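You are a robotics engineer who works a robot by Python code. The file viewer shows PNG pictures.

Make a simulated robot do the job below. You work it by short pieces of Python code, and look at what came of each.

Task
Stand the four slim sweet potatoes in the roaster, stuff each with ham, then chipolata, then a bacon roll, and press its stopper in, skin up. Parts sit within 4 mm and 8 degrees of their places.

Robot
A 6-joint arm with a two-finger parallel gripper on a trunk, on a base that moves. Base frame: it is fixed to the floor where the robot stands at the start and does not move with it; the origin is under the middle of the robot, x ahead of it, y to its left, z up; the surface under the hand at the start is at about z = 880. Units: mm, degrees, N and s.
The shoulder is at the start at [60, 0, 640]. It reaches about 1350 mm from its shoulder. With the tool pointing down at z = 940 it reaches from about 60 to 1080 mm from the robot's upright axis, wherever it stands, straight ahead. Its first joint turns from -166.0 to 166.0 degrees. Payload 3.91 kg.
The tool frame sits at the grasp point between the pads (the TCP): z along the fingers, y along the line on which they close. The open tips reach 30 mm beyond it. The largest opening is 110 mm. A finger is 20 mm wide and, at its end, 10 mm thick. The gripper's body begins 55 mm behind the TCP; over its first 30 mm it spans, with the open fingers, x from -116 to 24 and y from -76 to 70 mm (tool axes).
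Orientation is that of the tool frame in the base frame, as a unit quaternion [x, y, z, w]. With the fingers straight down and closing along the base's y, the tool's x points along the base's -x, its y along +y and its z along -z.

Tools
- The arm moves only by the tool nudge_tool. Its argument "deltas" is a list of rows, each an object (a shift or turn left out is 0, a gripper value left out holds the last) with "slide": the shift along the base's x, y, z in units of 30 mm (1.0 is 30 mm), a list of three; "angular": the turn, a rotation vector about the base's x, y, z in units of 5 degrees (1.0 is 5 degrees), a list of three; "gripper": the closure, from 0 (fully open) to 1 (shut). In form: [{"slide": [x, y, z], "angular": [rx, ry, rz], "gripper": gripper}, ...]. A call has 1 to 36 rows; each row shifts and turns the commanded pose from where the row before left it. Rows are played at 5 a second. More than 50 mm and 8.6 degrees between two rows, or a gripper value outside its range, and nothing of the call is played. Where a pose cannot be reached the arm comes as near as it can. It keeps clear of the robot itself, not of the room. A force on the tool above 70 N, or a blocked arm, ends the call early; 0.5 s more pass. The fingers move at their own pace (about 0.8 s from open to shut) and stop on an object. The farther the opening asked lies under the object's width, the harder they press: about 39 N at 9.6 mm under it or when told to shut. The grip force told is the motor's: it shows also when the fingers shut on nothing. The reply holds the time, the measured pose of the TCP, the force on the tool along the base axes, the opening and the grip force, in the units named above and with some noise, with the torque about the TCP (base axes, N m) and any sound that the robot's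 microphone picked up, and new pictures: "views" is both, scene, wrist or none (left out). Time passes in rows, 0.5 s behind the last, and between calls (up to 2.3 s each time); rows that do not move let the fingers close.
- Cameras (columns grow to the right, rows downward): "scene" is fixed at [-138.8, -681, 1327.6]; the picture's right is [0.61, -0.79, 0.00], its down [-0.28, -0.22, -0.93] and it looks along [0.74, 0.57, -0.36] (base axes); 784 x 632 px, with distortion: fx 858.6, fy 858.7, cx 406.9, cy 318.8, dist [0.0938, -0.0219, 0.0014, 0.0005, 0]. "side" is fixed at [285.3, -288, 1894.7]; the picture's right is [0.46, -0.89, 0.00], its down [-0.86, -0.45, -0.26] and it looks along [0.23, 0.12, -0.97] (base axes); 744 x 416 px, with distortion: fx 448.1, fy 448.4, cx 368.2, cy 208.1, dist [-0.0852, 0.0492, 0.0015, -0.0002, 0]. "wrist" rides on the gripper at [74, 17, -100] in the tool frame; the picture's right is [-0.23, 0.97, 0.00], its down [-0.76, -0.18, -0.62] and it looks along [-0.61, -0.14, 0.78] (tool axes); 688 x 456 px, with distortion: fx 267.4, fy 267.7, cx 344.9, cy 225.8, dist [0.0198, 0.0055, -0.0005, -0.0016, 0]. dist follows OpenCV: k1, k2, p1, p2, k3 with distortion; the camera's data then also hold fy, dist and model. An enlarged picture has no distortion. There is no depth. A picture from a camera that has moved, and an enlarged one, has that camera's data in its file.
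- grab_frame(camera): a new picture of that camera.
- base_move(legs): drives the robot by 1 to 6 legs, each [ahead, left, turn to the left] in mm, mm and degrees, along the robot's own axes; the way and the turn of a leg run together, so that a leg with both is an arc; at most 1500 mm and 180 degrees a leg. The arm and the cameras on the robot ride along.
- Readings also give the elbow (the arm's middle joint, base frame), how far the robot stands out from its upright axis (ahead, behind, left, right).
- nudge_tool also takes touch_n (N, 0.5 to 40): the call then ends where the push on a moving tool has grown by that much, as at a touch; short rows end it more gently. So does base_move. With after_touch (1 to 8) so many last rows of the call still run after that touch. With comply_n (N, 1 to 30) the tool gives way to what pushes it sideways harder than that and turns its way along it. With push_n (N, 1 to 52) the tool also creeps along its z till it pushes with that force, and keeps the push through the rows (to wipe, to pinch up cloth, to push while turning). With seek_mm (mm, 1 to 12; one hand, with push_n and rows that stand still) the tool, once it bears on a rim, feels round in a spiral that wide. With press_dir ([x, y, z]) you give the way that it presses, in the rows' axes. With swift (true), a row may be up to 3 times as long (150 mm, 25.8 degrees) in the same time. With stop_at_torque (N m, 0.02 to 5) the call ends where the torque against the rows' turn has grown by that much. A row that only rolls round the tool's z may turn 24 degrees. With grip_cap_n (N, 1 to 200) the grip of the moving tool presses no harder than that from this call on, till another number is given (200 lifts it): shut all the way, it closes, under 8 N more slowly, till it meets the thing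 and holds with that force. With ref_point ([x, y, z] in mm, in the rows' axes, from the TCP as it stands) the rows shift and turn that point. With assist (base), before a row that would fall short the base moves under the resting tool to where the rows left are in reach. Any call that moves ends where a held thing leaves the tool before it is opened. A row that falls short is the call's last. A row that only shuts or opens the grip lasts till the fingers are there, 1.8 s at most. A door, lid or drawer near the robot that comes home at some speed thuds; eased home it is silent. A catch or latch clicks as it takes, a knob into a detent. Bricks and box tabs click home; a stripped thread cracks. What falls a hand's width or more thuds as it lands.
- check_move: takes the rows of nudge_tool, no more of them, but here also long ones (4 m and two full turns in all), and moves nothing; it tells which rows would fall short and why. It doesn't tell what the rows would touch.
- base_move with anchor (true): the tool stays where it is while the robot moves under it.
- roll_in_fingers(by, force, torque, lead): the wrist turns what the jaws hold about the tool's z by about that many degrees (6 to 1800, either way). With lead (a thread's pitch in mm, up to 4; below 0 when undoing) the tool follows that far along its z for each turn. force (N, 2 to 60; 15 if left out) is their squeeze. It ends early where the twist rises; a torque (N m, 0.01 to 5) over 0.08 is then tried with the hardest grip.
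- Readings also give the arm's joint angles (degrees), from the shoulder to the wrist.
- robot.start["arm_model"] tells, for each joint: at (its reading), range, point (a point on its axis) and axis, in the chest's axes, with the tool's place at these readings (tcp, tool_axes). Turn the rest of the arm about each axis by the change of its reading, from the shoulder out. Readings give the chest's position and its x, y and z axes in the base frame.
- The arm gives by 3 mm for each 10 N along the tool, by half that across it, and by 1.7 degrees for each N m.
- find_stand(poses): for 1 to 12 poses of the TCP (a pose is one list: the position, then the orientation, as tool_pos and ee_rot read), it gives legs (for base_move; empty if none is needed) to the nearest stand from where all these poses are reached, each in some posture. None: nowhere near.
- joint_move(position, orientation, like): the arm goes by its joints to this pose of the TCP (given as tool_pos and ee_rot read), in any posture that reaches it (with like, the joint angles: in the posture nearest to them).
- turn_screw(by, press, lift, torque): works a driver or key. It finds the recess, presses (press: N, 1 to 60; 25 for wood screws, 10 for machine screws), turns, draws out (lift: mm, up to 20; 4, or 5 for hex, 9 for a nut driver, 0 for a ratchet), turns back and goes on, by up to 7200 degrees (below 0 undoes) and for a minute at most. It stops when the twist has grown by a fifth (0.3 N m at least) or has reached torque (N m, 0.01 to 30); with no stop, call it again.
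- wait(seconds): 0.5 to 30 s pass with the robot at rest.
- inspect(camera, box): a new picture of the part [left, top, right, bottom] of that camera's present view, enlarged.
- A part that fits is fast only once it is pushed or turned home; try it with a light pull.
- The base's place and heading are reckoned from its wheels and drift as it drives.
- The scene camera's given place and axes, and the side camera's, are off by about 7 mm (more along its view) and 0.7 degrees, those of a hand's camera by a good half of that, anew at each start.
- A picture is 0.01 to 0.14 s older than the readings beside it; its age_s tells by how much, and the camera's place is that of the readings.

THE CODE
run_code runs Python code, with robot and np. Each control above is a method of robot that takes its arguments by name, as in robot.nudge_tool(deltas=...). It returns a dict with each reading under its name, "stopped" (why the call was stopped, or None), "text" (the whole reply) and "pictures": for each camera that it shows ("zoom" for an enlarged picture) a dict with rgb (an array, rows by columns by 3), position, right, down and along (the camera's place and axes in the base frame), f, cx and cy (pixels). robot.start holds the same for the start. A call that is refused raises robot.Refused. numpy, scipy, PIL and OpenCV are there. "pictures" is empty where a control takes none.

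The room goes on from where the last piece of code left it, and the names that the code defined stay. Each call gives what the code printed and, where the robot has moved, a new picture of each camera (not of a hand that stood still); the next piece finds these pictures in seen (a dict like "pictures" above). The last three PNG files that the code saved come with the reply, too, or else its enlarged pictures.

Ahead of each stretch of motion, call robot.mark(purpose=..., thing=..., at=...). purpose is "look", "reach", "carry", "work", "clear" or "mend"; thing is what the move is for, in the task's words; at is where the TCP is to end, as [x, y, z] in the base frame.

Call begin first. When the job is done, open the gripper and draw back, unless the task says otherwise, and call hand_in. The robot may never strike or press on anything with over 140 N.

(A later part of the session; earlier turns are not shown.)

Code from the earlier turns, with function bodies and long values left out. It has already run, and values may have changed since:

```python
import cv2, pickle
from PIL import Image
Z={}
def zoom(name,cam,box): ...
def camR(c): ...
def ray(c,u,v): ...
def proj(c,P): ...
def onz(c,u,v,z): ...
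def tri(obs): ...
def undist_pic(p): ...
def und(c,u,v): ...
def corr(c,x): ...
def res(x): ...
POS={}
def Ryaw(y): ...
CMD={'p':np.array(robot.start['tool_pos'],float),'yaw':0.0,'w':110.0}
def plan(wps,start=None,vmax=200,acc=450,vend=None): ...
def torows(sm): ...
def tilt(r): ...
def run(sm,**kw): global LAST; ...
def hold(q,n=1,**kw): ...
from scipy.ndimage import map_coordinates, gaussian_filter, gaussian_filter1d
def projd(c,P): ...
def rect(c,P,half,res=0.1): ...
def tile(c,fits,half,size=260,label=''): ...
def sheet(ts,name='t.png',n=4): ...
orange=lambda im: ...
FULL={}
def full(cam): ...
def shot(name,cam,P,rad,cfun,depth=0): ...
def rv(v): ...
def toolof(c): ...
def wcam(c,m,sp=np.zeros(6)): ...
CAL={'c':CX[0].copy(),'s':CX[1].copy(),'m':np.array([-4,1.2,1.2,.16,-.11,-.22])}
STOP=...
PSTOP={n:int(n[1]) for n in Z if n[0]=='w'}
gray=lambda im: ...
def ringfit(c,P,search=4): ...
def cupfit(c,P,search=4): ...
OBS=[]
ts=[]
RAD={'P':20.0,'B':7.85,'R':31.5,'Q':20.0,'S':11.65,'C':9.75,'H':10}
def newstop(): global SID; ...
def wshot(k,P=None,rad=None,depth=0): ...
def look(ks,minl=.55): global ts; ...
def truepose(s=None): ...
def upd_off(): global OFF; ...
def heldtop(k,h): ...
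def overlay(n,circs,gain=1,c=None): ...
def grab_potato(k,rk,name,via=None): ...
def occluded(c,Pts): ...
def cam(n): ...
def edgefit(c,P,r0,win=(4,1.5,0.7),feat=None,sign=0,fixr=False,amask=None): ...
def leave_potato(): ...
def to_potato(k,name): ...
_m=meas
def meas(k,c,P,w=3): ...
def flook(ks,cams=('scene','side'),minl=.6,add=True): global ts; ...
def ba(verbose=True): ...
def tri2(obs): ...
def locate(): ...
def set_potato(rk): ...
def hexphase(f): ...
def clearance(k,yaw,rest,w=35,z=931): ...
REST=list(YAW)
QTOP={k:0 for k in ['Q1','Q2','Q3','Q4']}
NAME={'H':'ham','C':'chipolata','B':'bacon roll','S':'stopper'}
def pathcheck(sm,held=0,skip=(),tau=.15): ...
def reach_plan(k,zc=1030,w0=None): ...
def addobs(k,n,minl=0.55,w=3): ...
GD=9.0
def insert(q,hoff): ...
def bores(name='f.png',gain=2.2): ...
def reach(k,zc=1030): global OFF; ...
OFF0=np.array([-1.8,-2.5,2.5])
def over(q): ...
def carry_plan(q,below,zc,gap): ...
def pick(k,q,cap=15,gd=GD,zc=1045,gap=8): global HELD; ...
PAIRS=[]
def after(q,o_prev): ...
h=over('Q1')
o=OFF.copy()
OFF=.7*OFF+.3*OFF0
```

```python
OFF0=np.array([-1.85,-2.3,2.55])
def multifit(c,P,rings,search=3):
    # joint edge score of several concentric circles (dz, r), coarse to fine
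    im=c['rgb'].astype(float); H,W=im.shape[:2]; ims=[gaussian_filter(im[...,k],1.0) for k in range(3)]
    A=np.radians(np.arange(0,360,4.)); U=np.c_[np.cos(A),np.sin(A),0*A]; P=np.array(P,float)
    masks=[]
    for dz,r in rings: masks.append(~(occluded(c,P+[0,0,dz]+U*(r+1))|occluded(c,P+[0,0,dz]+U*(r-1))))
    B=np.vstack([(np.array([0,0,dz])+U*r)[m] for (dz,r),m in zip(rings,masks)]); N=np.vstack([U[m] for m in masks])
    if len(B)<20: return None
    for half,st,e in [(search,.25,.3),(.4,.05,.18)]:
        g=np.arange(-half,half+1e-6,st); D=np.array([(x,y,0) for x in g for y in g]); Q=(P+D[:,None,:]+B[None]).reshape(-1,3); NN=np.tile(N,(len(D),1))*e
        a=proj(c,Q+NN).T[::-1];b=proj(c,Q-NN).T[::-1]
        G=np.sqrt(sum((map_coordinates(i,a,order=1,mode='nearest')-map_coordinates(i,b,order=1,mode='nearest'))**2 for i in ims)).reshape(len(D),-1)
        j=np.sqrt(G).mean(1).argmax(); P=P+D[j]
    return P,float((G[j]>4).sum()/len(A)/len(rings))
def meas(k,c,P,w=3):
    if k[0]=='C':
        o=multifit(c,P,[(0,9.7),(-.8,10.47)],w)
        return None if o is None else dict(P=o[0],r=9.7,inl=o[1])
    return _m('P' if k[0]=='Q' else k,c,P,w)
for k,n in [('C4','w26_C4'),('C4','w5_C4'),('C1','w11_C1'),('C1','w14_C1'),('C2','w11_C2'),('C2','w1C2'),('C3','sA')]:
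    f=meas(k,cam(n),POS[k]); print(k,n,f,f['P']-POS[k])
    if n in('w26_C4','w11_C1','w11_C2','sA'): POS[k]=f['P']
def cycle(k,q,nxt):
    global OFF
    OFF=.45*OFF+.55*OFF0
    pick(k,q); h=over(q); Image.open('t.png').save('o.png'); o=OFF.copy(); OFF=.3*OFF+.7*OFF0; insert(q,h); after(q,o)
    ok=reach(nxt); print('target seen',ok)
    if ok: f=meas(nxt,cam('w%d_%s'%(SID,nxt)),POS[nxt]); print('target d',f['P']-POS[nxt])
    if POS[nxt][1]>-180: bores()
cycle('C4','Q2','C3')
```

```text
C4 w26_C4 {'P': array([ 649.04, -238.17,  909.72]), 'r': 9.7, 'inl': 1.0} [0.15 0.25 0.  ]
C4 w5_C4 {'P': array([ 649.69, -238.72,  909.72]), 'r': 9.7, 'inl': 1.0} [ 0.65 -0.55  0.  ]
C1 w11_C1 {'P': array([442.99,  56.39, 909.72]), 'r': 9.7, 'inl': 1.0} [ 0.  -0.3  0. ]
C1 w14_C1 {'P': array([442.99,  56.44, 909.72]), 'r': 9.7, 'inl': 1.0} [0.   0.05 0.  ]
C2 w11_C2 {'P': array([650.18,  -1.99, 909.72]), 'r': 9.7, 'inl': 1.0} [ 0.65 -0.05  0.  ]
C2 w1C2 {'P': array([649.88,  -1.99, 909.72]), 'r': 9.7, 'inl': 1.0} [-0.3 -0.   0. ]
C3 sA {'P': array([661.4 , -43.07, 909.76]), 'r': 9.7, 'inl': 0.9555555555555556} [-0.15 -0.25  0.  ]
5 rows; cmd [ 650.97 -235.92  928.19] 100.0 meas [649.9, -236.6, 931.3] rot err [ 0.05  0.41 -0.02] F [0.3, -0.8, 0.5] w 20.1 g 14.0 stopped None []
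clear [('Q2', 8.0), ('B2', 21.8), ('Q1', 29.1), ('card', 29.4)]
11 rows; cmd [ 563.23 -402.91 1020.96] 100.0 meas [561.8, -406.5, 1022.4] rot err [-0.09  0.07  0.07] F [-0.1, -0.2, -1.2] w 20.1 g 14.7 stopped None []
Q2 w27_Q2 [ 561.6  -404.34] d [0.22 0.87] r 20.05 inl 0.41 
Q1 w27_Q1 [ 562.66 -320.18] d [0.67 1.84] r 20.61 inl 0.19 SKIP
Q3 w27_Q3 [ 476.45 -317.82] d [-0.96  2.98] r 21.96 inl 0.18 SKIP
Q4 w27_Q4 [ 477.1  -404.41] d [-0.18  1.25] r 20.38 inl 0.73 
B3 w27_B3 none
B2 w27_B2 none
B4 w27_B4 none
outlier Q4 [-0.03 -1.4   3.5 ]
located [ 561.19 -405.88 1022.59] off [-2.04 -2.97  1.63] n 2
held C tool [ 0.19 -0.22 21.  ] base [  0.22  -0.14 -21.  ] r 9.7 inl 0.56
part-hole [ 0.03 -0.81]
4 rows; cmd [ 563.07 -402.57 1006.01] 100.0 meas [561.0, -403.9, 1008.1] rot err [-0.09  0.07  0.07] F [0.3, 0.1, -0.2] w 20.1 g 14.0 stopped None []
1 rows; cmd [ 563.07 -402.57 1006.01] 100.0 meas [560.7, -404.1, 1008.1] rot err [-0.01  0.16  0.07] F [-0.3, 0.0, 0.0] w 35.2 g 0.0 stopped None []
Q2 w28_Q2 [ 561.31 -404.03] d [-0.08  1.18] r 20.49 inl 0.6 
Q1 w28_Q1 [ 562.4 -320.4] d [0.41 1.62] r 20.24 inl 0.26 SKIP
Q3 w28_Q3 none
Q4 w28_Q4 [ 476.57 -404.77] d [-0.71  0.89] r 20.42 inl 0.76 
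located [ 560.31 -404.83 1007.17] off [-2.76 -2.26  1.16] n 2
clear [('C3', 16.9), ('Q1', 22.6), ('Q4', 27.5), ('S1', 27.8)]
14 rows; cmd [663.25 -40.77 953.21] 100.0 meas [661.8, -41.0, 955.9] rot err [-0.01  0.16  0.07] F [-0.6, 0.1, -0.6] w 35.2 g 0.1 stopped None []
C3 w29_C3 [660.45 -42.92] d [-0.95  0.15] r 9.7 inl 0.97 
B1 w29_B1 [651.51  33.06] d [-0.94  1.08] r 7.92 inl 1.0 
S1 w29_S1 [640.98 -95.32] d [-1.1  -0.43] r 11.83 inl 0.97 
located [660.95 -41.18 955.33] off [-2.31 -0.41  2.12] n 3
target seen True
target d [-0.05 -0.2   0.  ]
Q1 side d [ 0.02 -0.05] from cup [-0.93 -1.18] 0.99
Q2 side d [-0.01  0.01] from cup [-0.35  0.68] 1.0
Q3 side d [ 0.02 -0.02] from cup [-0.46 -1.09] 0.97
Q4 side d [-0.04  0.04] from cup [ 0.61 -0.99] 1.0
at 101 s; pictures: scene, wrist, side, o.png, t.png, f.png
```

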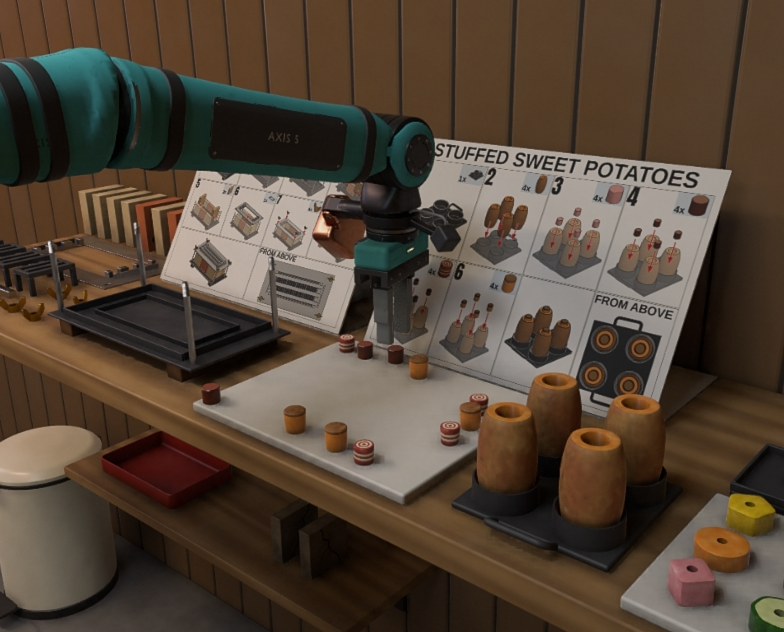

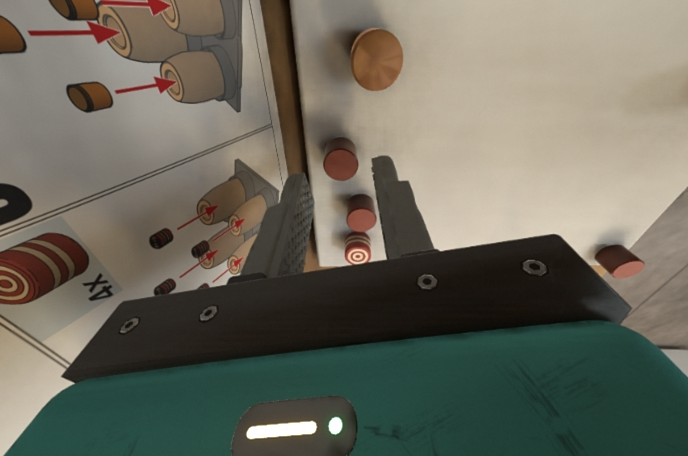

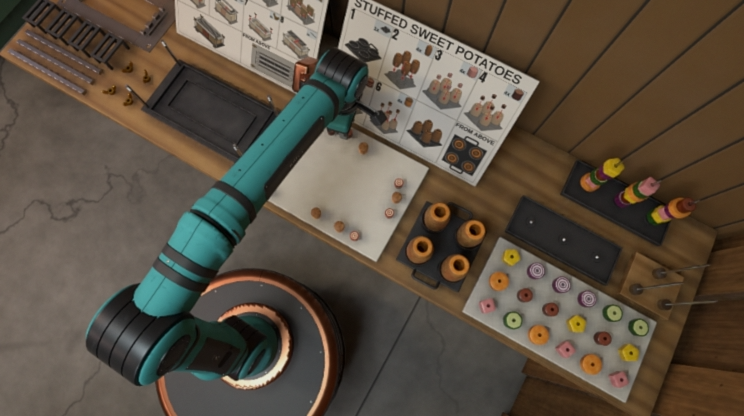

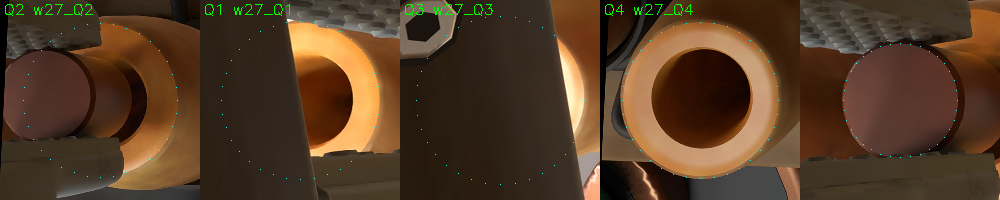

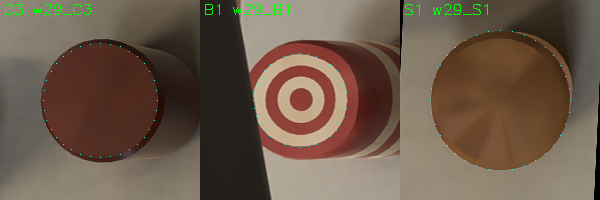

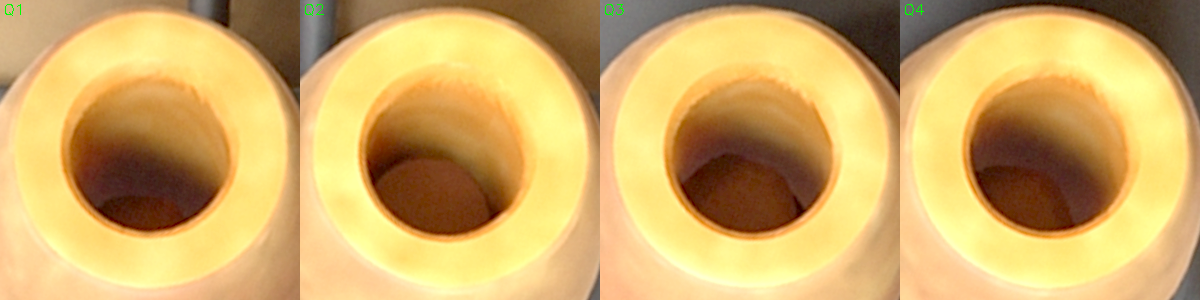

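```python
OFF0=np.array([-2.0,-2.1,2.2])
cycle('C3','Q1','C2')
```

```text
5 rows; cmd [663.5  -41.51 928.59] 100.0 meas [661.4, -43.4, 930.2] rot err [-0.1   0.24 -0.02] F [-0.4, 0.9, -0.2] w 19.8 g 14.5 stopped None []
clear [('Q1', 8.0), ('C2', 18.4), ('card', 23.5), ('S1', 26.6)]
13 rows; cmd [ 563.99 -319.92 1021.35] 100.0 meas [561.9, -321.7, 1025.4] rot err [-0.03  0.32 -0.02] F [0.2, 0.4, 0.2] w 19.8 g 14.4 stopped None []
Q1 w30_Q1 [ 562.29 -322.06] d [ 0.3  -0.03] r 20.11 inl 0.44 
Q3 w30_Q3 [ 477.23 -320.75] d [-0.18  0.06] r 20.3 inl 0.75 
B3 w30_B3 none
B2 w30_B2 none
B4 w30_B4 [ 441.95 -170.35] d [-1.43  4.75] r 10.8 inl 0.15 SKIP
located [ 562.35 -321.78 1024.47] off [-1.64 -1.85  3.12] n 2
held C tool [-0.07 -0.17 21.  ] base [  0.05   0.1  -21.  ] r 9.7 inl 0.54
part-hole [0.41 0.35]
4 rows; cmd [ 563.83 -320.1  1005.81] 100.0 meas [562.3, -320.7, 1009.0] rot err [-0.03  0.32 -0.02] F [-0.3, 0.5, 0.1] w 19.8 g 14.1 stopped None []
1 rows; cmd [ 563.83 -320.1  1005.81] 100.0 meas [562.7, -320.9, 1009.5] rot err [-0.03  0.32 -0.02] F [0.2, 0.6, 0.5] w 34.7 g 0.1 stopped None []
Q1 w31_Q1 [ 562.11 -320.53] d [0.12 1.49] r 20.43 inl 0.49 
Q3 w31_Q3 [ 476.52 -319.44] d [-0.89  1.36] r 20.44 inl 0.81 
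located [ 562.   -321.66 1008.19] off [-1.84 -1.56  2.38] n 2
clear [('C2', 16.9), ('B1', 23.0), ('Q3', 27.8), ('post', 30.9)]
13 rows; cmd [652.18   0.11 953.52] 88.0 meas [649.8, -0.3, 955.1] rot err [ 0.    0.   -0.11] F [-0.8, 0.1, 0.3] w 34.7 g 0.1 stopped None []
C2 w32_C2 [648.93  -0.79] d [-1.25  1.2 ] r 9.7 inl 0.97 
B1 w32_B1 [651.85  33.25] d [-0.6   1.27] r 7.89 inl 1.0 
located [650.24  -0.29 955.32] off [-1.94 -0.39  1.8 ] n 2
target seen True
target d [-0.6   0.05  0.  ]
Q1 side d [ 0.02 -0.04] from cup [-0.93 -1.17] 0.99
Q2 side d [-0.01  0.01] from cup [-0.35  0.68] 1.0
Q3 side d [ 0.02 -0.02] from cup [-0.46 -1.09] 0.97
Q4 side d [-0.03  0.04] from cup [ 0.61 -0.98] 0.99
at 112 s; pictures: scene, wrist, side, o.png, t.png, f.png
```

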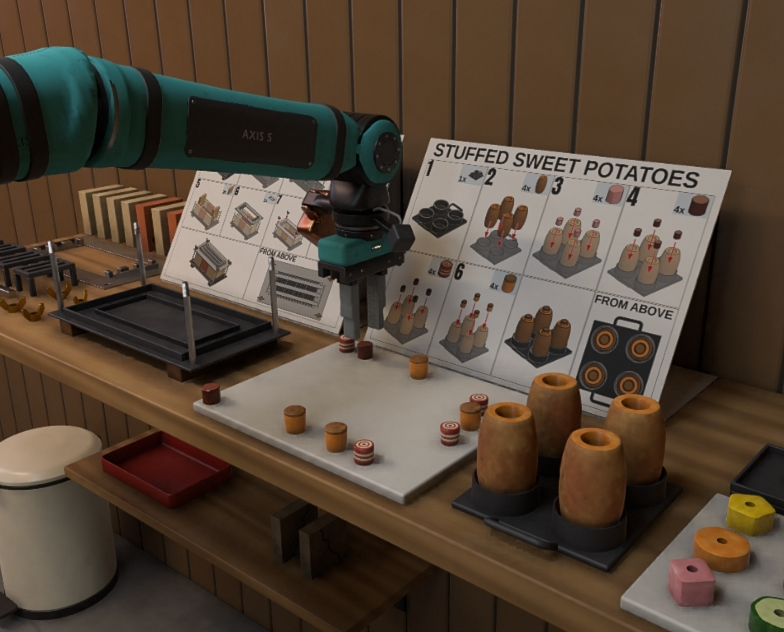

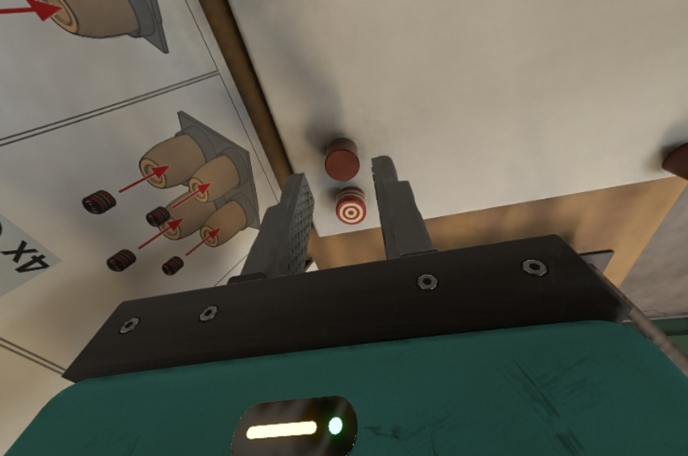

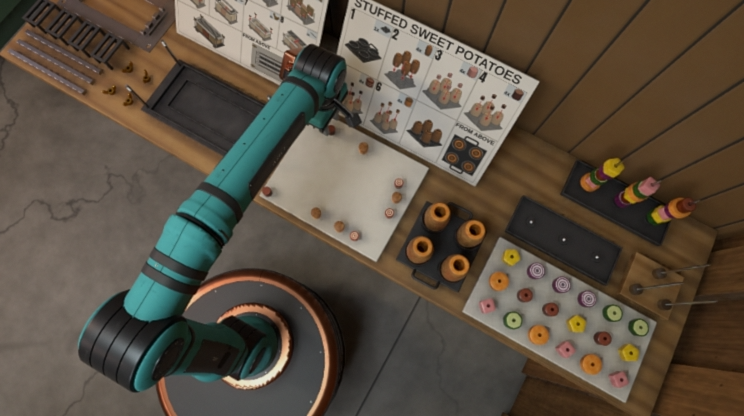

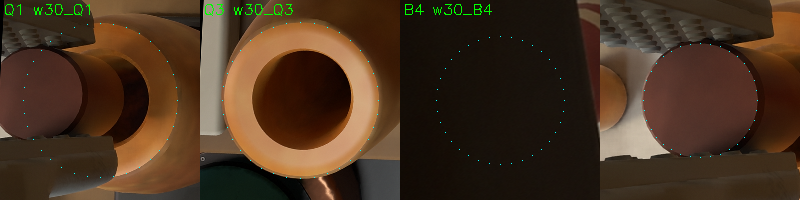

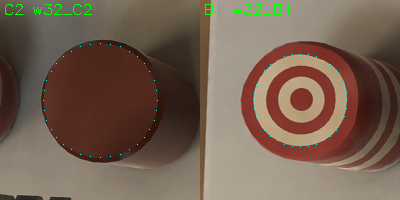

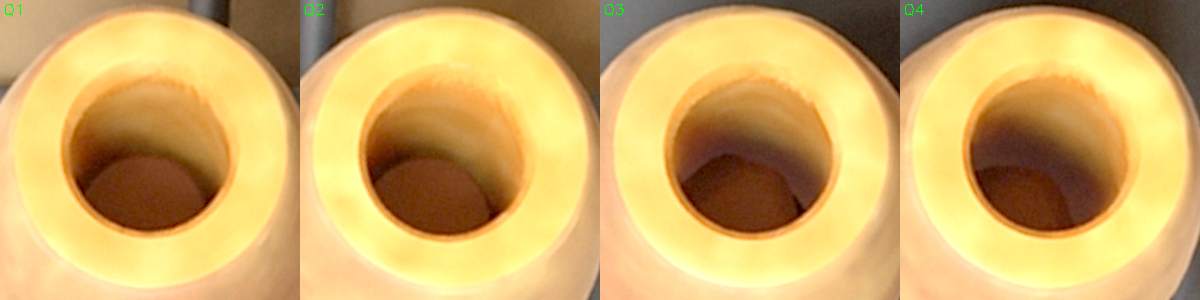

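```python
POS['C2']=POS['C2']+[-.5,0,0]; OFF0=np.array([-1.95,-1.9,2.3])
cycle('C2','Q3','C1')
```

```text
5 rows; cmd [651.63  -0.57 928.58] 88.0 meas [650.3, -2.4, 930.5] rot err [-0.08  0.08  0.06] F [0.0, 0.6, 0.4] w 19.8 g 14.3 stopped None []
clear [('Q3', 7.8), ('B1', 9.9), ('card', 25.1), ('post', 30.2)]
15 rows; cmd [ 479.36 -318.9  1021.21] 88.0 meas [477.6, -321.7, 1024.2] rot err [-0.08  0.08  0.06] F [-0.5, -1.3, -0.3] w 19.8 g 14.0 stopped None []
Q3 w33_Q3 [ 477.5  -320.79] d [0.08 0.01] r 19.76 inl 0.42 
Q1 w33_Q1 [ 561.71 -321.61] d [-0.28  0.41] r 20.0 inl 0.94 
Q2 w33_Q2 [ 560.96 -404.36] d [-0.42  0.85] r 19.86 inl 0.78 
B3 w33_B3 none
B2 w33_B2 [ 602.39 -208.46] d [-0.16  0.11] r 7.93 inl 0.3 
B4 w33_B4 none
located [ 477.11 -321.83 1023.74] off [-2.25 -2.93  2.54] n 4
held C tool [ 0.04 -0.2  21.  ] base [  0.14  -0.05 -21.  ] r 9.7 inl 0.53
part-hole [-0.17 -1.07]
4 rows; cmd [ 479.32 -318.55 1005.92] 88.0 meas [477.2, -319.8, 1008.2] rot err [-0.08  0.08  0.06] F [-0.4, 0.9, 0.2] w 19.8 g 14.1 stopped None []
1 rows; cmd [ 479.32 -318.55 1005.92] 88.0 meas [477.7, -319.2, 1007.8] rot err [-0.08  0.08  0.06] F [0.7, -0.3, -0.2] w 35.0 g 0.1 stopped None []
Q3 w34_Q3 [ 477.6 -319.1] d [0.19 1.7 ] r 20.37 inl 0.56 
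Q1 w34_Q1 [ 562.35 -320.68] d [0.36 1.35] r 20.1 inl 0.95 
Q2 w34_Q2 [ 561.5  -403.89] d [0.11 1.32] r 19.97 inl 0.72 
outlier Q3 [-0.28 -1.47  4.13]
located [ 477.78 -319.45 1007.57] off [-1.54 -0.9   1.65] n 3
clear [('C1', 16.9), ('Q1', 29.2), ('post', 43.7), ('Q4', 48.6)]
14 rows; cmd [444.94  58.29 953.42] 30.0 meas [443.4, 56.8, 955.0] rot err [-0.17  0.19  0.38] F [0.3, 0.5, -0.1] w 35.0 g 0.0 stopped None []
C1 w35_C1 [443.14  56.19] d [ 0.15 -0.2 ] r 9.7 inl 0.98 
B1 w35_B1 none
S4 w35_S4 [448.89 -71.89] d [-0.6   0.88] r 12.51 inl 0.61 SKIP
located [443.31  57.21 954.78] off [-1.63 -1.08  1.36] n 1
target seen True
target d [ 0.1  -0.15  0.  ]
Q1 side d [ 0.02 -0.04] from cup [-0.93 -1.18] 0.99
Q2 side d [-0.01  0.02] from cup [-0.35  0.68] 1.0
Q3 side d [ 0.04 -0.02] from cup [-0.45 -1.1 ] 0.94
Q4 side d [-0.03  0.05] from cup [ 0.61 -0.98] 1.0
at 123 s; pictures: scene, wrist, side, o.png, t.png, f.png
```

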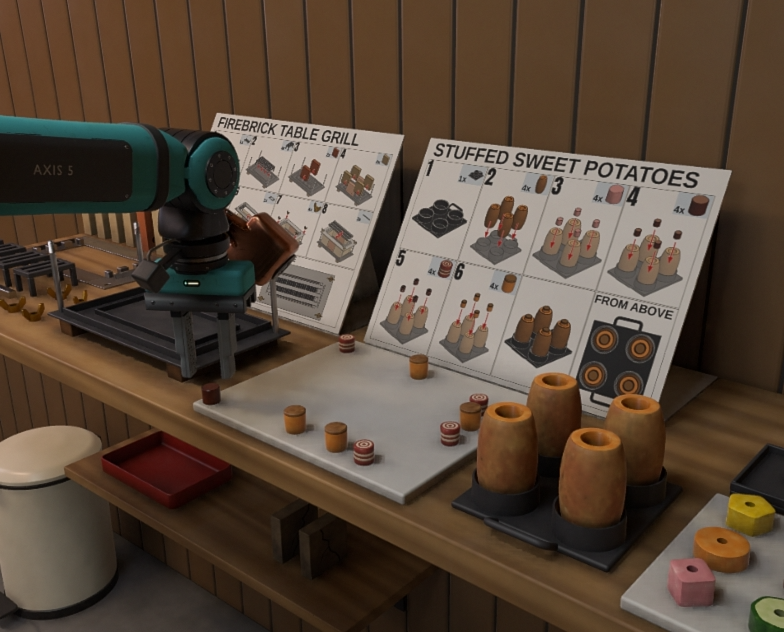

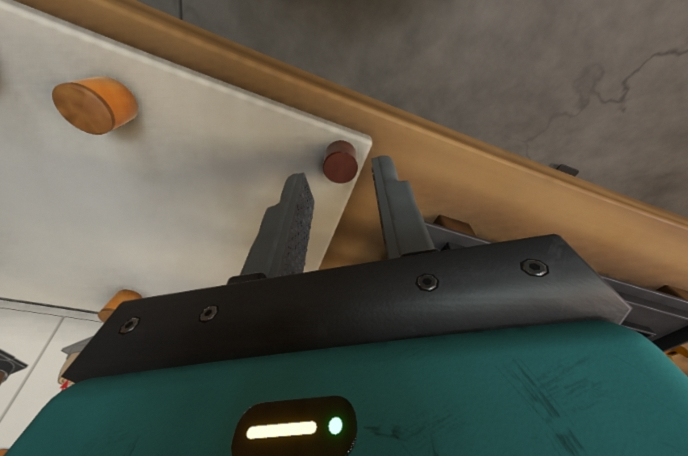

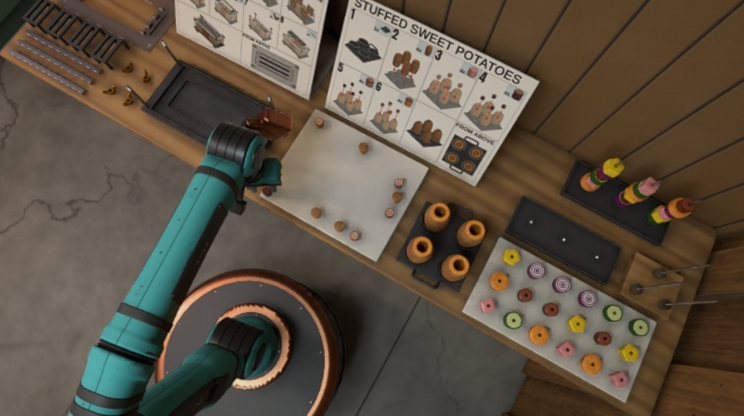

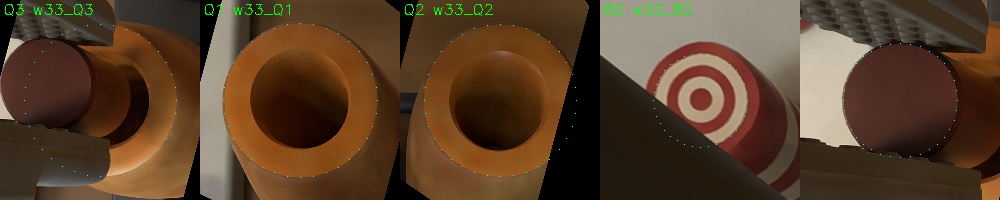

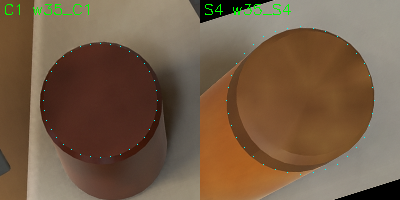

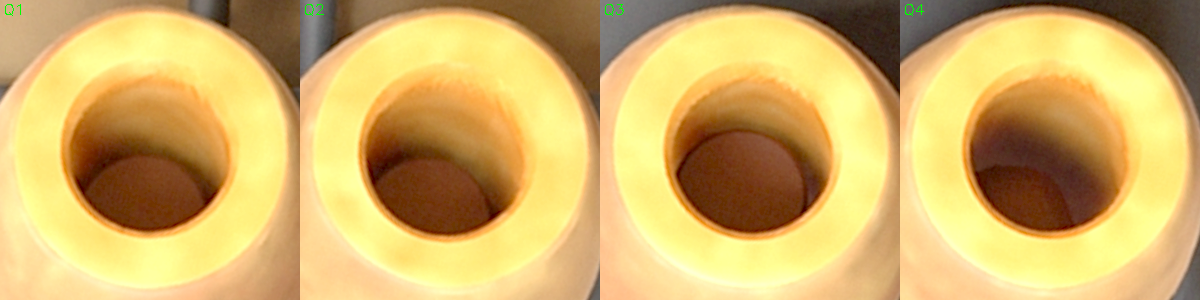

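```python
OFF0=np.array([-1.9,-1.7,2.2])
cycle('C1','Q4','B3')
```

```text
5 rows; cmd [444.8   57.9  928.78] 30.0 meas [442.1, 55.5, 930.4] rot err [ 0.11  0.03 -0.2 ] F [-0.4, -0.3, 0.4] w 19.7 g 14.6 stopped None []
clear [('Q4', 7.6), ('Q3', 28.2), ('Q2', 41.9), ('post', 43.7)]
17 rows; cmd [ 479.18 -403.96 1021.31] 30.0 meas [477.7, -405.3, 1024.1] rot err [0.08 0.14 0.02] F [0.4, 0.5, 0.0] w 19.7 g 14.6 stopped None []
Q4 w36_Q4 [ 477.85 -405.22] d [0.57 0.44] r 20.12 inl 0.42 
Q1 w36_Q1 none
Q2 w36_Q2 [ 558.8  -399.61] d [-2.59  5.6 ] r 14.41 inl 0.17 SKIP
Q3 w36_Q3 [ 477.7  -320.21] d [0.29 0.6 ] r 20.07 inl 0.9 
B3 w36_B3 [ 527.96 -220.54] d [0.27 0.92] r 7.89 inl 1.0 
B2 w36_B2 none
B4 w36_B4 [ 443.4  -174.38] d [0.02 0.72] r 7.87 inl 1.0 
located [ 476.4  -405.12 1024.58] off [-2.77 -1.16  3.28] n 4
held C tool [ 0.37 -0.13 21.  ] base [ -0.27  -0.21 -21.  ] r 9.7 inl 0.53
part-hole [-1.15  0.33]
4 rows; cmd [ 479.72 -403.91 1005.76] 30.0 meas [476.5, -407.2, 1008.3] rot err [0.19 0.17 0.02] F [1.3, 0.1, -0.1] w 19.7 g 14.6 stopped None []
1 rows; cmd [ 479.72 -403.91 1005.76] 30.0 meas [476.3, -406.7, 1007.8] rot err [0.3  0.2  0.02] F [-0.5, 0.3, 0.2] w 34.8 g 0.0 stopped None []
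Q4 w37_Q4 [ 478.19 -406.33] d [ 0.91 -0.67] r 20.24 inl 0.4 
Q1 w37_Q1 none
Q2 w37_Q2 [ 561.5  -405.93] d [ 0.12 -0.72] r 19.24 inl 0.17 SKIP
Q3 w37_Q3 [ 478.11 -321.6 ] d [ 0.7 -0.8] r 20.06 inl 0.93 
located [ 476.52 -406.12 1008.14] off [-3.2  -2.21  2.38] n 2
clear [('B3', 16.9), ('S2', 20.3), ('Q3', 21.1), ('Q1', 24.4)]
11 rows; cmd [ 529.58 -219.76  954.11] 20.0 meas [527.3, -220.1, 956.1] rot err [-0.11 -0.02  0.04] F [-0.3, 0.5, 0.4] w 34.8 g 0.1 stopped None []
B3 w38_B3 [ 526.71 -221.15] d [-0.97  0.31] r 7.84 inl 1.0 
B2 w38_B2 [ 601.42 -208.21] d [-1.13  0.36] r 7.84 inl 1.0 
S2 w38_S2 [ 567.11 -219.66] d [-1.01  0.39] r 11.7 inl 0.93 
S3 w38_S3 [ 445.69 -133.66] d [-0.63  0.97] r 10.8 inl 0.54 SKIP
B1 w38_B1 none
located [ 527.47 -220.97  956.47] off [-2.12 -1.21  2.36] n 3
target seen True
target d [-0.02 -0.02  0.  ]
at 135 s; pictures: scene, wrist, side, o.png, f.png, t.png
```

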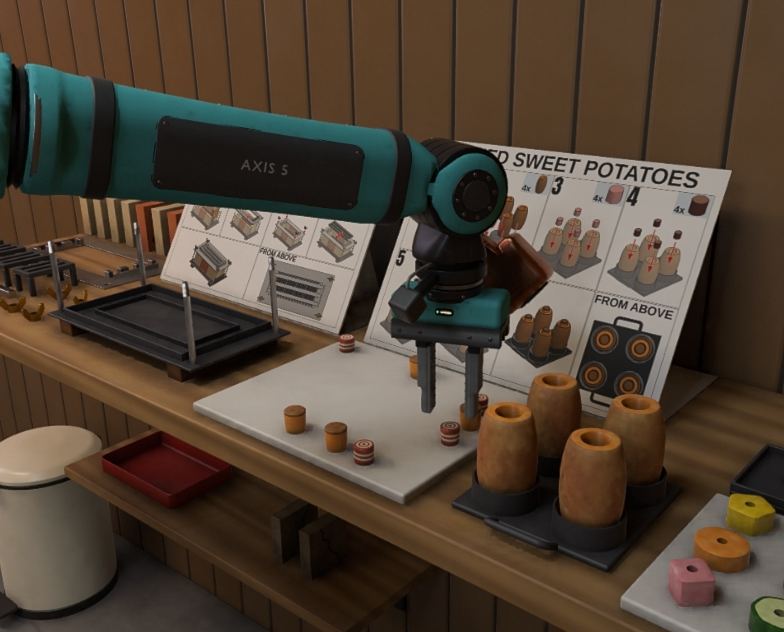

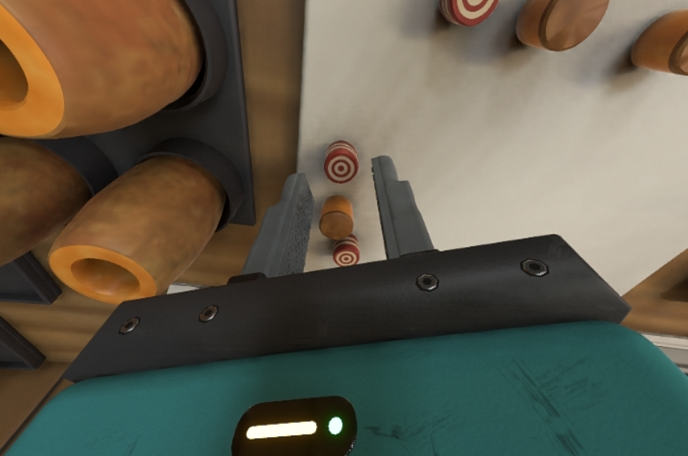

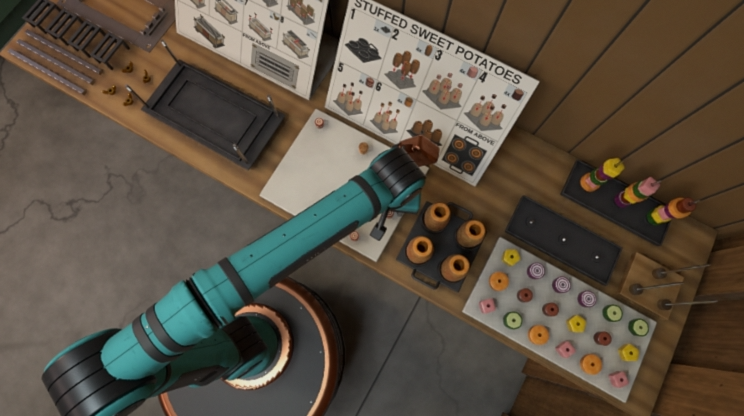

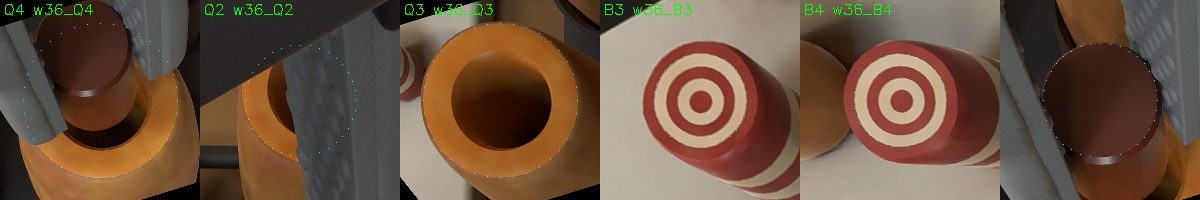

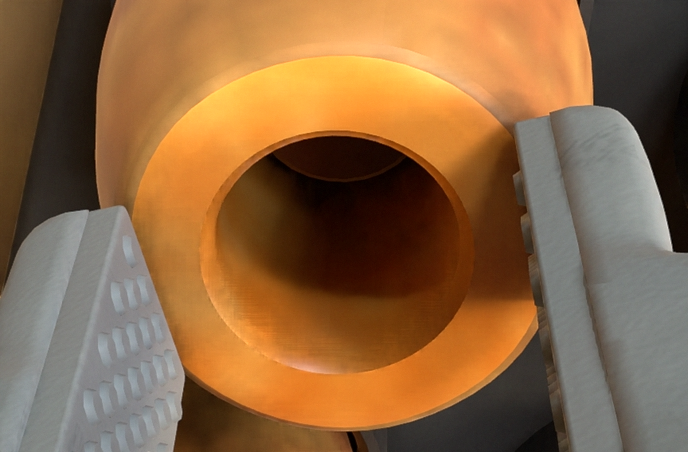

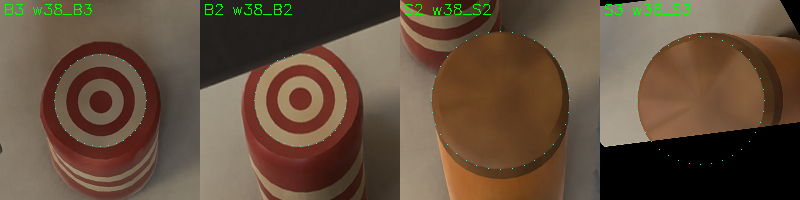

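```python
bores()
out=[]
for q in QTOP:
    c=corr(Z['sb'+q],CAL['s']); P=POS[q]-[0,0,35]; im=rect(c,P,22,44/300)[:300,:300]; im=(255*np.clip(im/255*2.5,0,1)**.55).astype(np.uint8)
    for a in np.radians(np.arange(0,360,8)): cv2.circle(im,(int(round(150+10.3/44*300*np.cos(a))),int(round(150+10.3/44*300*np.sin(a)))),0,(0,255,255),-1)
    out.append(im)
sheet(out,'f.png')
```

```text
Q1 side d [ 0.01 -0.05] from cup [-0.94 -1.19] 0.98
Q2 side d [-0.02  0.02] from cup [-0.35  0.69] 1.0
Q3 side d [ 0.04 -0.01] from cup [-0.44 -1.09] 0.97
Q4 side d [-0.04  0.04] from cup [ 0.61 -0.98] 1.0
at 135 s; pictures: f.png
```

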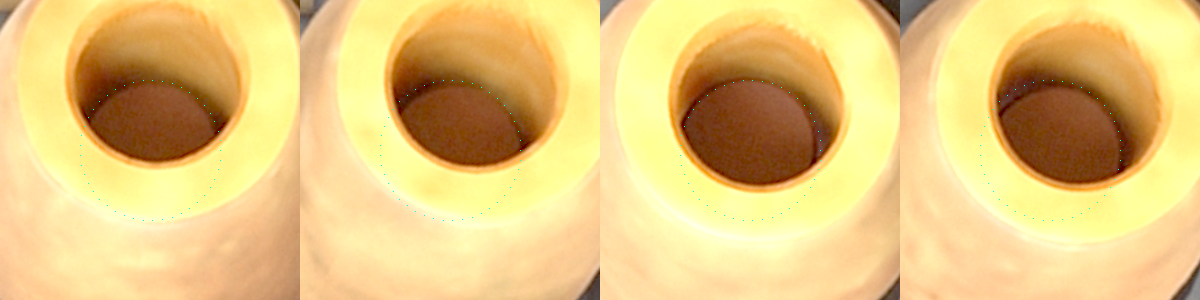

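```python
OFF0=np.array([-2.2,-1.7,2.3])
cycle('B3','Q4','B2')
```

```text
5 rows; cmd [ 529.86 -219.91  928.99] 20.0 meas [528.7, -222.0, 932.1] rot err [-0.02  0.11  0.04] F [0.8, 0.4, 0.9] w 19.5 g 14.1 stopped None []
clear [('Q4', 8.0), ('S2', 16.5), ('Q1', 21.3), ('Q3', 28.3)]
12 rows; cmd [ 479.48 -403.96 1021.8 ] 20.0 meas [477.9, -407.5, 1023.7] rot err [-0.02  0.11  0.04] F [0.0, -0.1, -0.5] w 19.5 g 14.2 stopped None []
Q4 w39_Q4 [ 478.48 -404.44] d [1.2  1.22] r 20.27 inl 0.42 
Q1 w39_Q1 none
Q2 w39_Q2 [ 563.46 -404.02] d [2.07 1.19] r 20.53 inl 0.28 SKIP
Q3 w39_Q3 [ 478.32 -319.21] d [0.91 1.59] r 20.13 inl 0.9 
B2 w39_B2 none
B4 w39_B4 [ 444.02 -173.67] d [0.64 1.43] r 7.86 inl 1.0 
located [ 477.51 -406.55 1023.83] off [-1.97 -2.59  2.03] n 3
held B tool [ 0.97  0.07 21.  ] base [ -0.96  -0.29 -21.  ] r 7.84 inl 0.83
part-hole [-0.73 -1.18]
4 rows; cmd [ 480.37 -403.4  1006.07] 20.0 meas [479.4, -405.4, 1007.9] rot err [-0.04  0.23  0.04] F [0.1, 0.4, -0.2] w 19.5 g 14.3 stopped None []
1 rows; cmd [ 480.37 -403.4  1006.07] 20.0 meas [479.1, -405.4, 1007.0] rot err [-0.04  0.23  0.04] F [0.7, 0.2, -0.1] w 34.7 g 0.1 stopped None []
Q4 w40_Q4 [ 478.   -406.56] d [ 0.73 -0.9 ] r 20.08 inl 0.54 
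Q1 w40_Q1 none
Q2 w40_Q2 [ 562.32 -406.32] d [ 0.94 -1.11] r 19.88 inl 0.22 SKIP
Q3 w40_Q3 [ 478.21 -321.43] d [ 0.79 -0.63] r 20.12 inl 0.86 
located [ 478.29 -405.35 1007.91] off [-2.08 -1.94  1.84] n 2
clear [('B2', 16.9), ('S2', 20.6), ('Q3', 22.0), ('Q1', 23.5)]
12 rows; cmd [ 604.75 -206.87  954.01] 12.0 meas [601.6, -207.9, 956.5] rot err [0.23 0.02 0.29] F [-0.4, -0.3, -0.3] w 34.7 g 0.1 stopped None []
B2 w41_B2 [ 603.28 -208.93] d [ 0.73 -0.36] r 7.89 inl 1.0 
S2 w41_S2 [ 568.5  -220.38] d [ 0.38 -0.33] r 11.87 inl 1.0 
S1 w41_S1 [642.04 -95.71] d [-0.04 -0.82] r 12.73 inl 0.42 SKIP
located [ 602.51 -207.79  956.76] off [-2.24 -0.93  2.75] n 2
target seen True
target d [ 0.03 -0.02  0.  ]
at 145 s; pictures: scene, wrist, side, o.png, f.png, t.png
```

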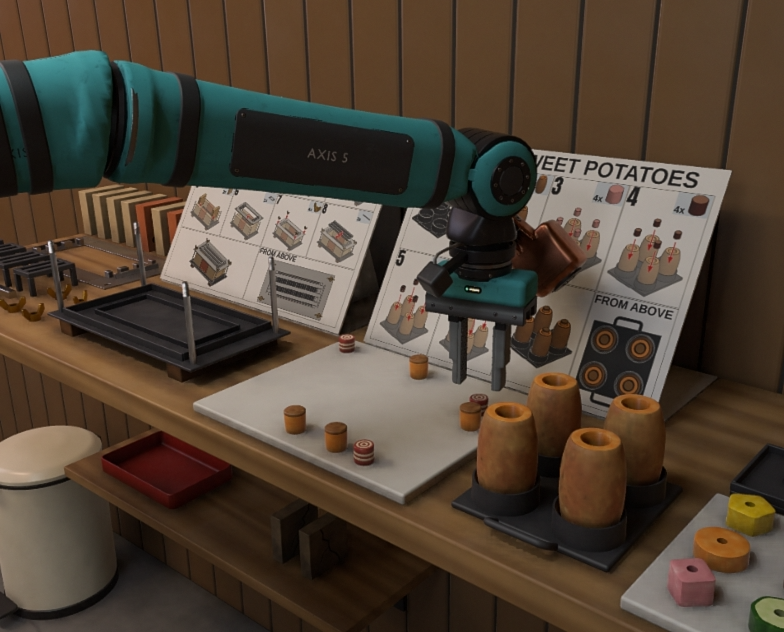

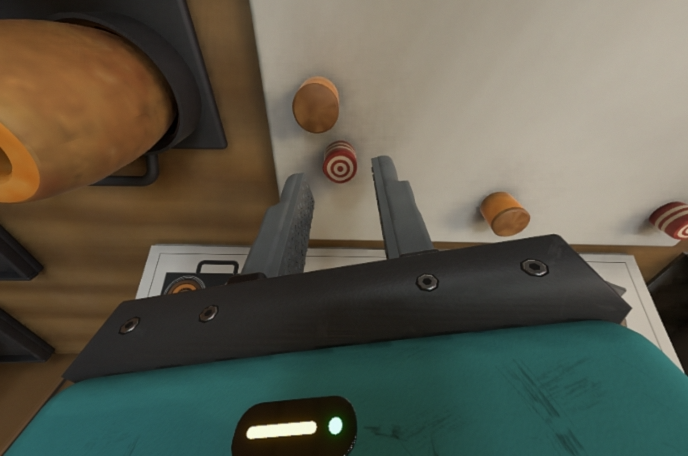

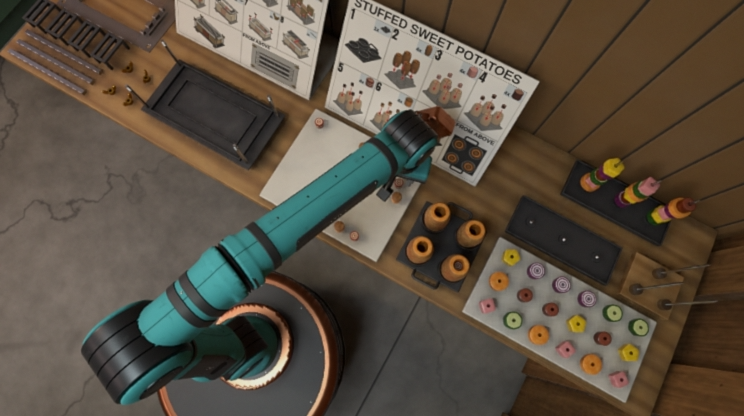

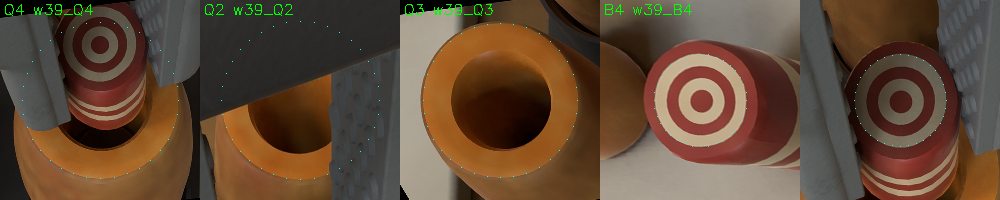

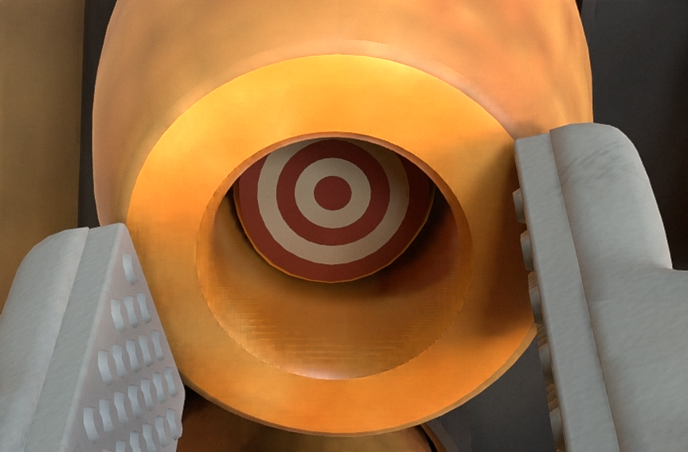

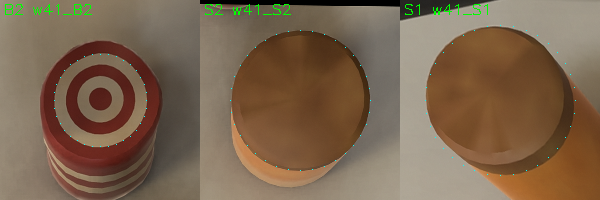

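```python
c=wcam(FULL['wrist'],CAL['m'],STOP[SID]['sp'])
uv=projd(c,np.array([POS['cardBR'],POS['cardBL']])); print(uv, clearance('B2',12,REST))
assert abs(uv[0]-[151,246]).max()<5 and abs(uv[1]-[632,255]).max()<5
cycle('B2','Q2','B4')
```

```text
[[158.86 242.42]
 [631.06 254.39]] {'nb': np.float64(14.065968933112984), 'card': np.float64(11.62033701170468), 'pot': np.float64(35.55508488423254), 'post': np.float64(269.51134564633753)}
Traceback (most recent call last):
  File "code46", line 3, in <module>
    assert abs(uv[0]-[151,246]).max()<5 and abs(uv[1]-[632,255]).max()<5
           ^^^^^^^^^^^^^^^^^^^^^^^^^^^^^^^^^^^^^^^^^^^^^^^^^^^^^^^^^^^^^
AssertionError
at 145 s; pictures: none, as the robot has not moved
```

```python
zoom('w41_card','wrist',[110,220,224,296]); PSTOP['w41_card']=41
zoom('s41_card','side',[430,70,560,200])
zoom('c41_card','scene',[660,130,784,230])
```

```text
w41_card (452, 688, 3) 1604.3 1393.2 34.2 6.00 times; it has an f, cx and cy of its own
s41_card (417, 744, 3) 1403.0 -32.1 442.1 3.13 times; it has an f, cx and cy of its own
c41_card (636, 784, 3) 5500.5 -1596.1 1196.5 6.41 times; it has an f, cx and cy of its own
at 145 s; pictures: 446_zoom.png, 447_zoom.png, 448_zoom.png
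```

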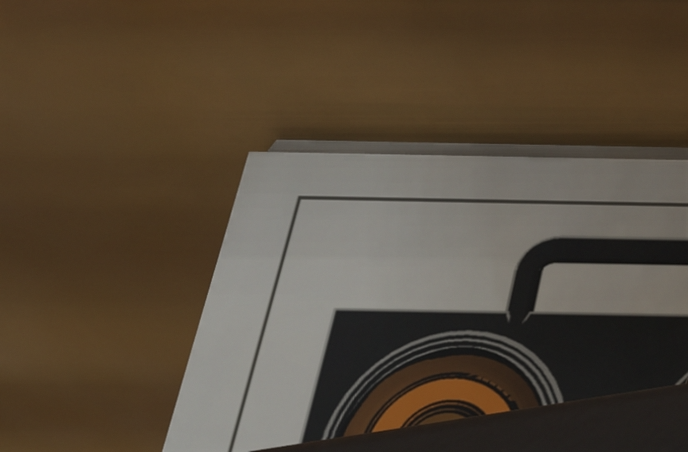

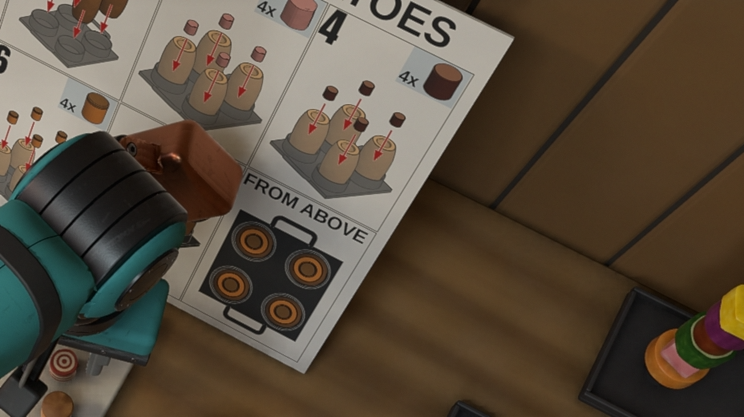

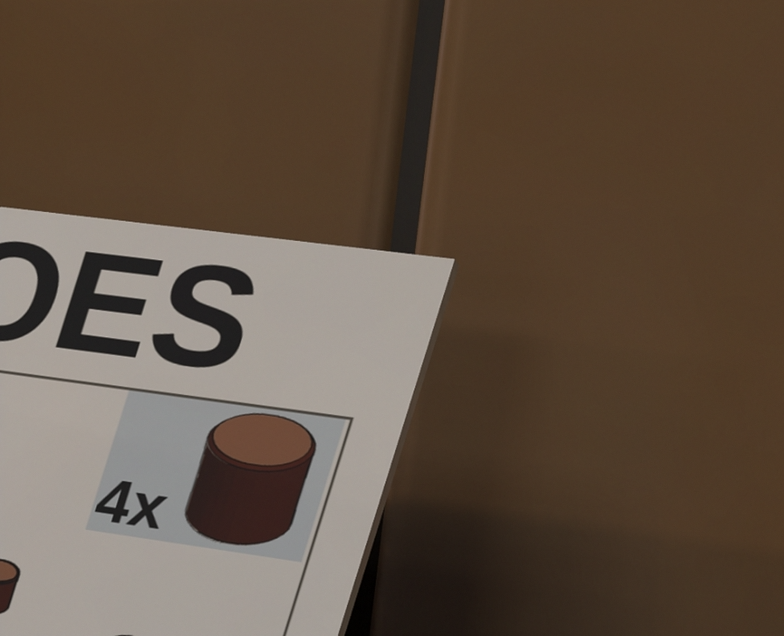

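```python
POS['cardBR']=tri2([('w41_card',248,152),('s41_card',304,373)]); POS['cardTR']=tri2([('c41_card',455,259),('s41_card',515,36)])
cn=np.cross(POS['cardBL']-POS['cardBR'],POS['cardTR']-POS['cardBR']); cn/=np.linalg.norm(cn); cn*=-np.sign(cn[0])
cl=clearance('B2',12,REST); print(POS['cardBR'],POS['cardTR'],cn,cl)
assert cl['card']>9
cycle('B2','Q2','B4')
```

```text
[ 686.15 -372.96  885.2 ] [ 837.78 -378.85 1144.49] [-0.86  0.04  0.51] {'nb': np.float64(14.065968933112984), 'card': np.float64(10.95126344294619), 'pot': np.float64(35.55508488423254), 'post': np.float64(269.51134564633753)}
5 rows; cmd [ 604.76 -207.11  928.87] 12.0 meas [601.9, -209.7, 930.8] rot err [-0.11 -0.01  0.29] F [-0.4, -0.5, 0.8] w 19.8 g 13.9 stopped None []
clear [('Q2', 8.2), ('card', 11.1), ('S2', 12.4), ('Q1', 28.5)]
12 rows; cmd [ 563.58 -403.51 1021.8 ] 12.0 meas [560.6, -406.9, 1023.5] rot err [-0.11 -0.01  0.29] F [-0.2, 0.0, -0.4] w 19.8 g 14.0 stopped None []
Q2 w42_Q2 [ 561.38 -405.17] d [-0.01  0.04] r 20.18 inl 0.41 
Q1 w42_Q1 [ 561.73 -321.94] d [-0.26  0.09] r 20.08 inl 0.93 
located [ 560.3  -406.9  1023.67] off [-3.28 -3.39  1.87] n 2
held B tool [-0.31  0.05 21.  ] base [  0.33   0.12 -21.  ] r 7.91 inl 0.82
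part-hole [-0.75 -1.57]
4 rows; cmd [ 563.58 -403.12 1006.12] 12.0 meas [560.0, -406.3, 1007.3] rot err [0.   0.   0.29] F [0.4, 0.7, 0.0] w 19.8 g 14.6 stopped None []
1 rows; cmd [ 563.58 -403.12 1006.12] 12.0 meas [559.8, -405.8, 1007.7] rot err [0.   0.   0.29] F [0.0, 0.2, 0.6] w 35.1 g 0.0 stopped None []
Q2 w43_Q2 [ 561.32 -404.17] d [-0.07  1.04] r 20.05 inl 0.61 
Q1 w43_Q1 [ 561.88 -320.59] d [-0.11  1.43] r 20.17 inl 0.9 
located [ 560.54 -406.12 1007.82] off [-3.04 -2.99  1.7 ] n 2
clear [('B4', 16.9), ('S3', 21.0), ('Q1', 21.4), ('Q3', 23.4)]
13 rows; cmd [ 445.59 -173.4   954.01] 70.0 meas [442.7, -174.1, 956.9] rot err [ 0.13 -0.19 -0.11] F [0.5, -0.7, 0.3] w 35.1 g 0.1 stopped None []
B4 w44_B4 [ 443.75 -174.69] d [0.36 0.41] r 7.87 inl 1.0 
S3 w44_S3 [ 446.08 -134.63] d [-0.24 -0.  ] r 12.57 inl 0.53 SKIP
S4 w44_S4 none
S2 w44_S2 [ 567.56 -220.  ] d [-0.55  0.05] r 12.82 inl 0.52 SKIP
B1 w44_B1 none
S1 w44_S1 none
located [ 442.76 -174.09  956.52] off [-2.83 -0.69  2.51] n 1
target seen True
target d [0.01 0.01 0.  ]
Q1 side d [ 0.03 -0.04] from cup [-0.92 -1.18] 1.0
Q2 side d [-0.01  0.01] from cup [-0.35  0.67] 1.0
Q3 side d [ 0.01 -0.01] from cup [-0.47 -1.09] 0.97
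Q4 side d [-0.05  0.05] from cup [ 0.6  -0.98] 1.0
at 155 s; pictures: scene, wrist, side, o.png, t.png, f.png
```

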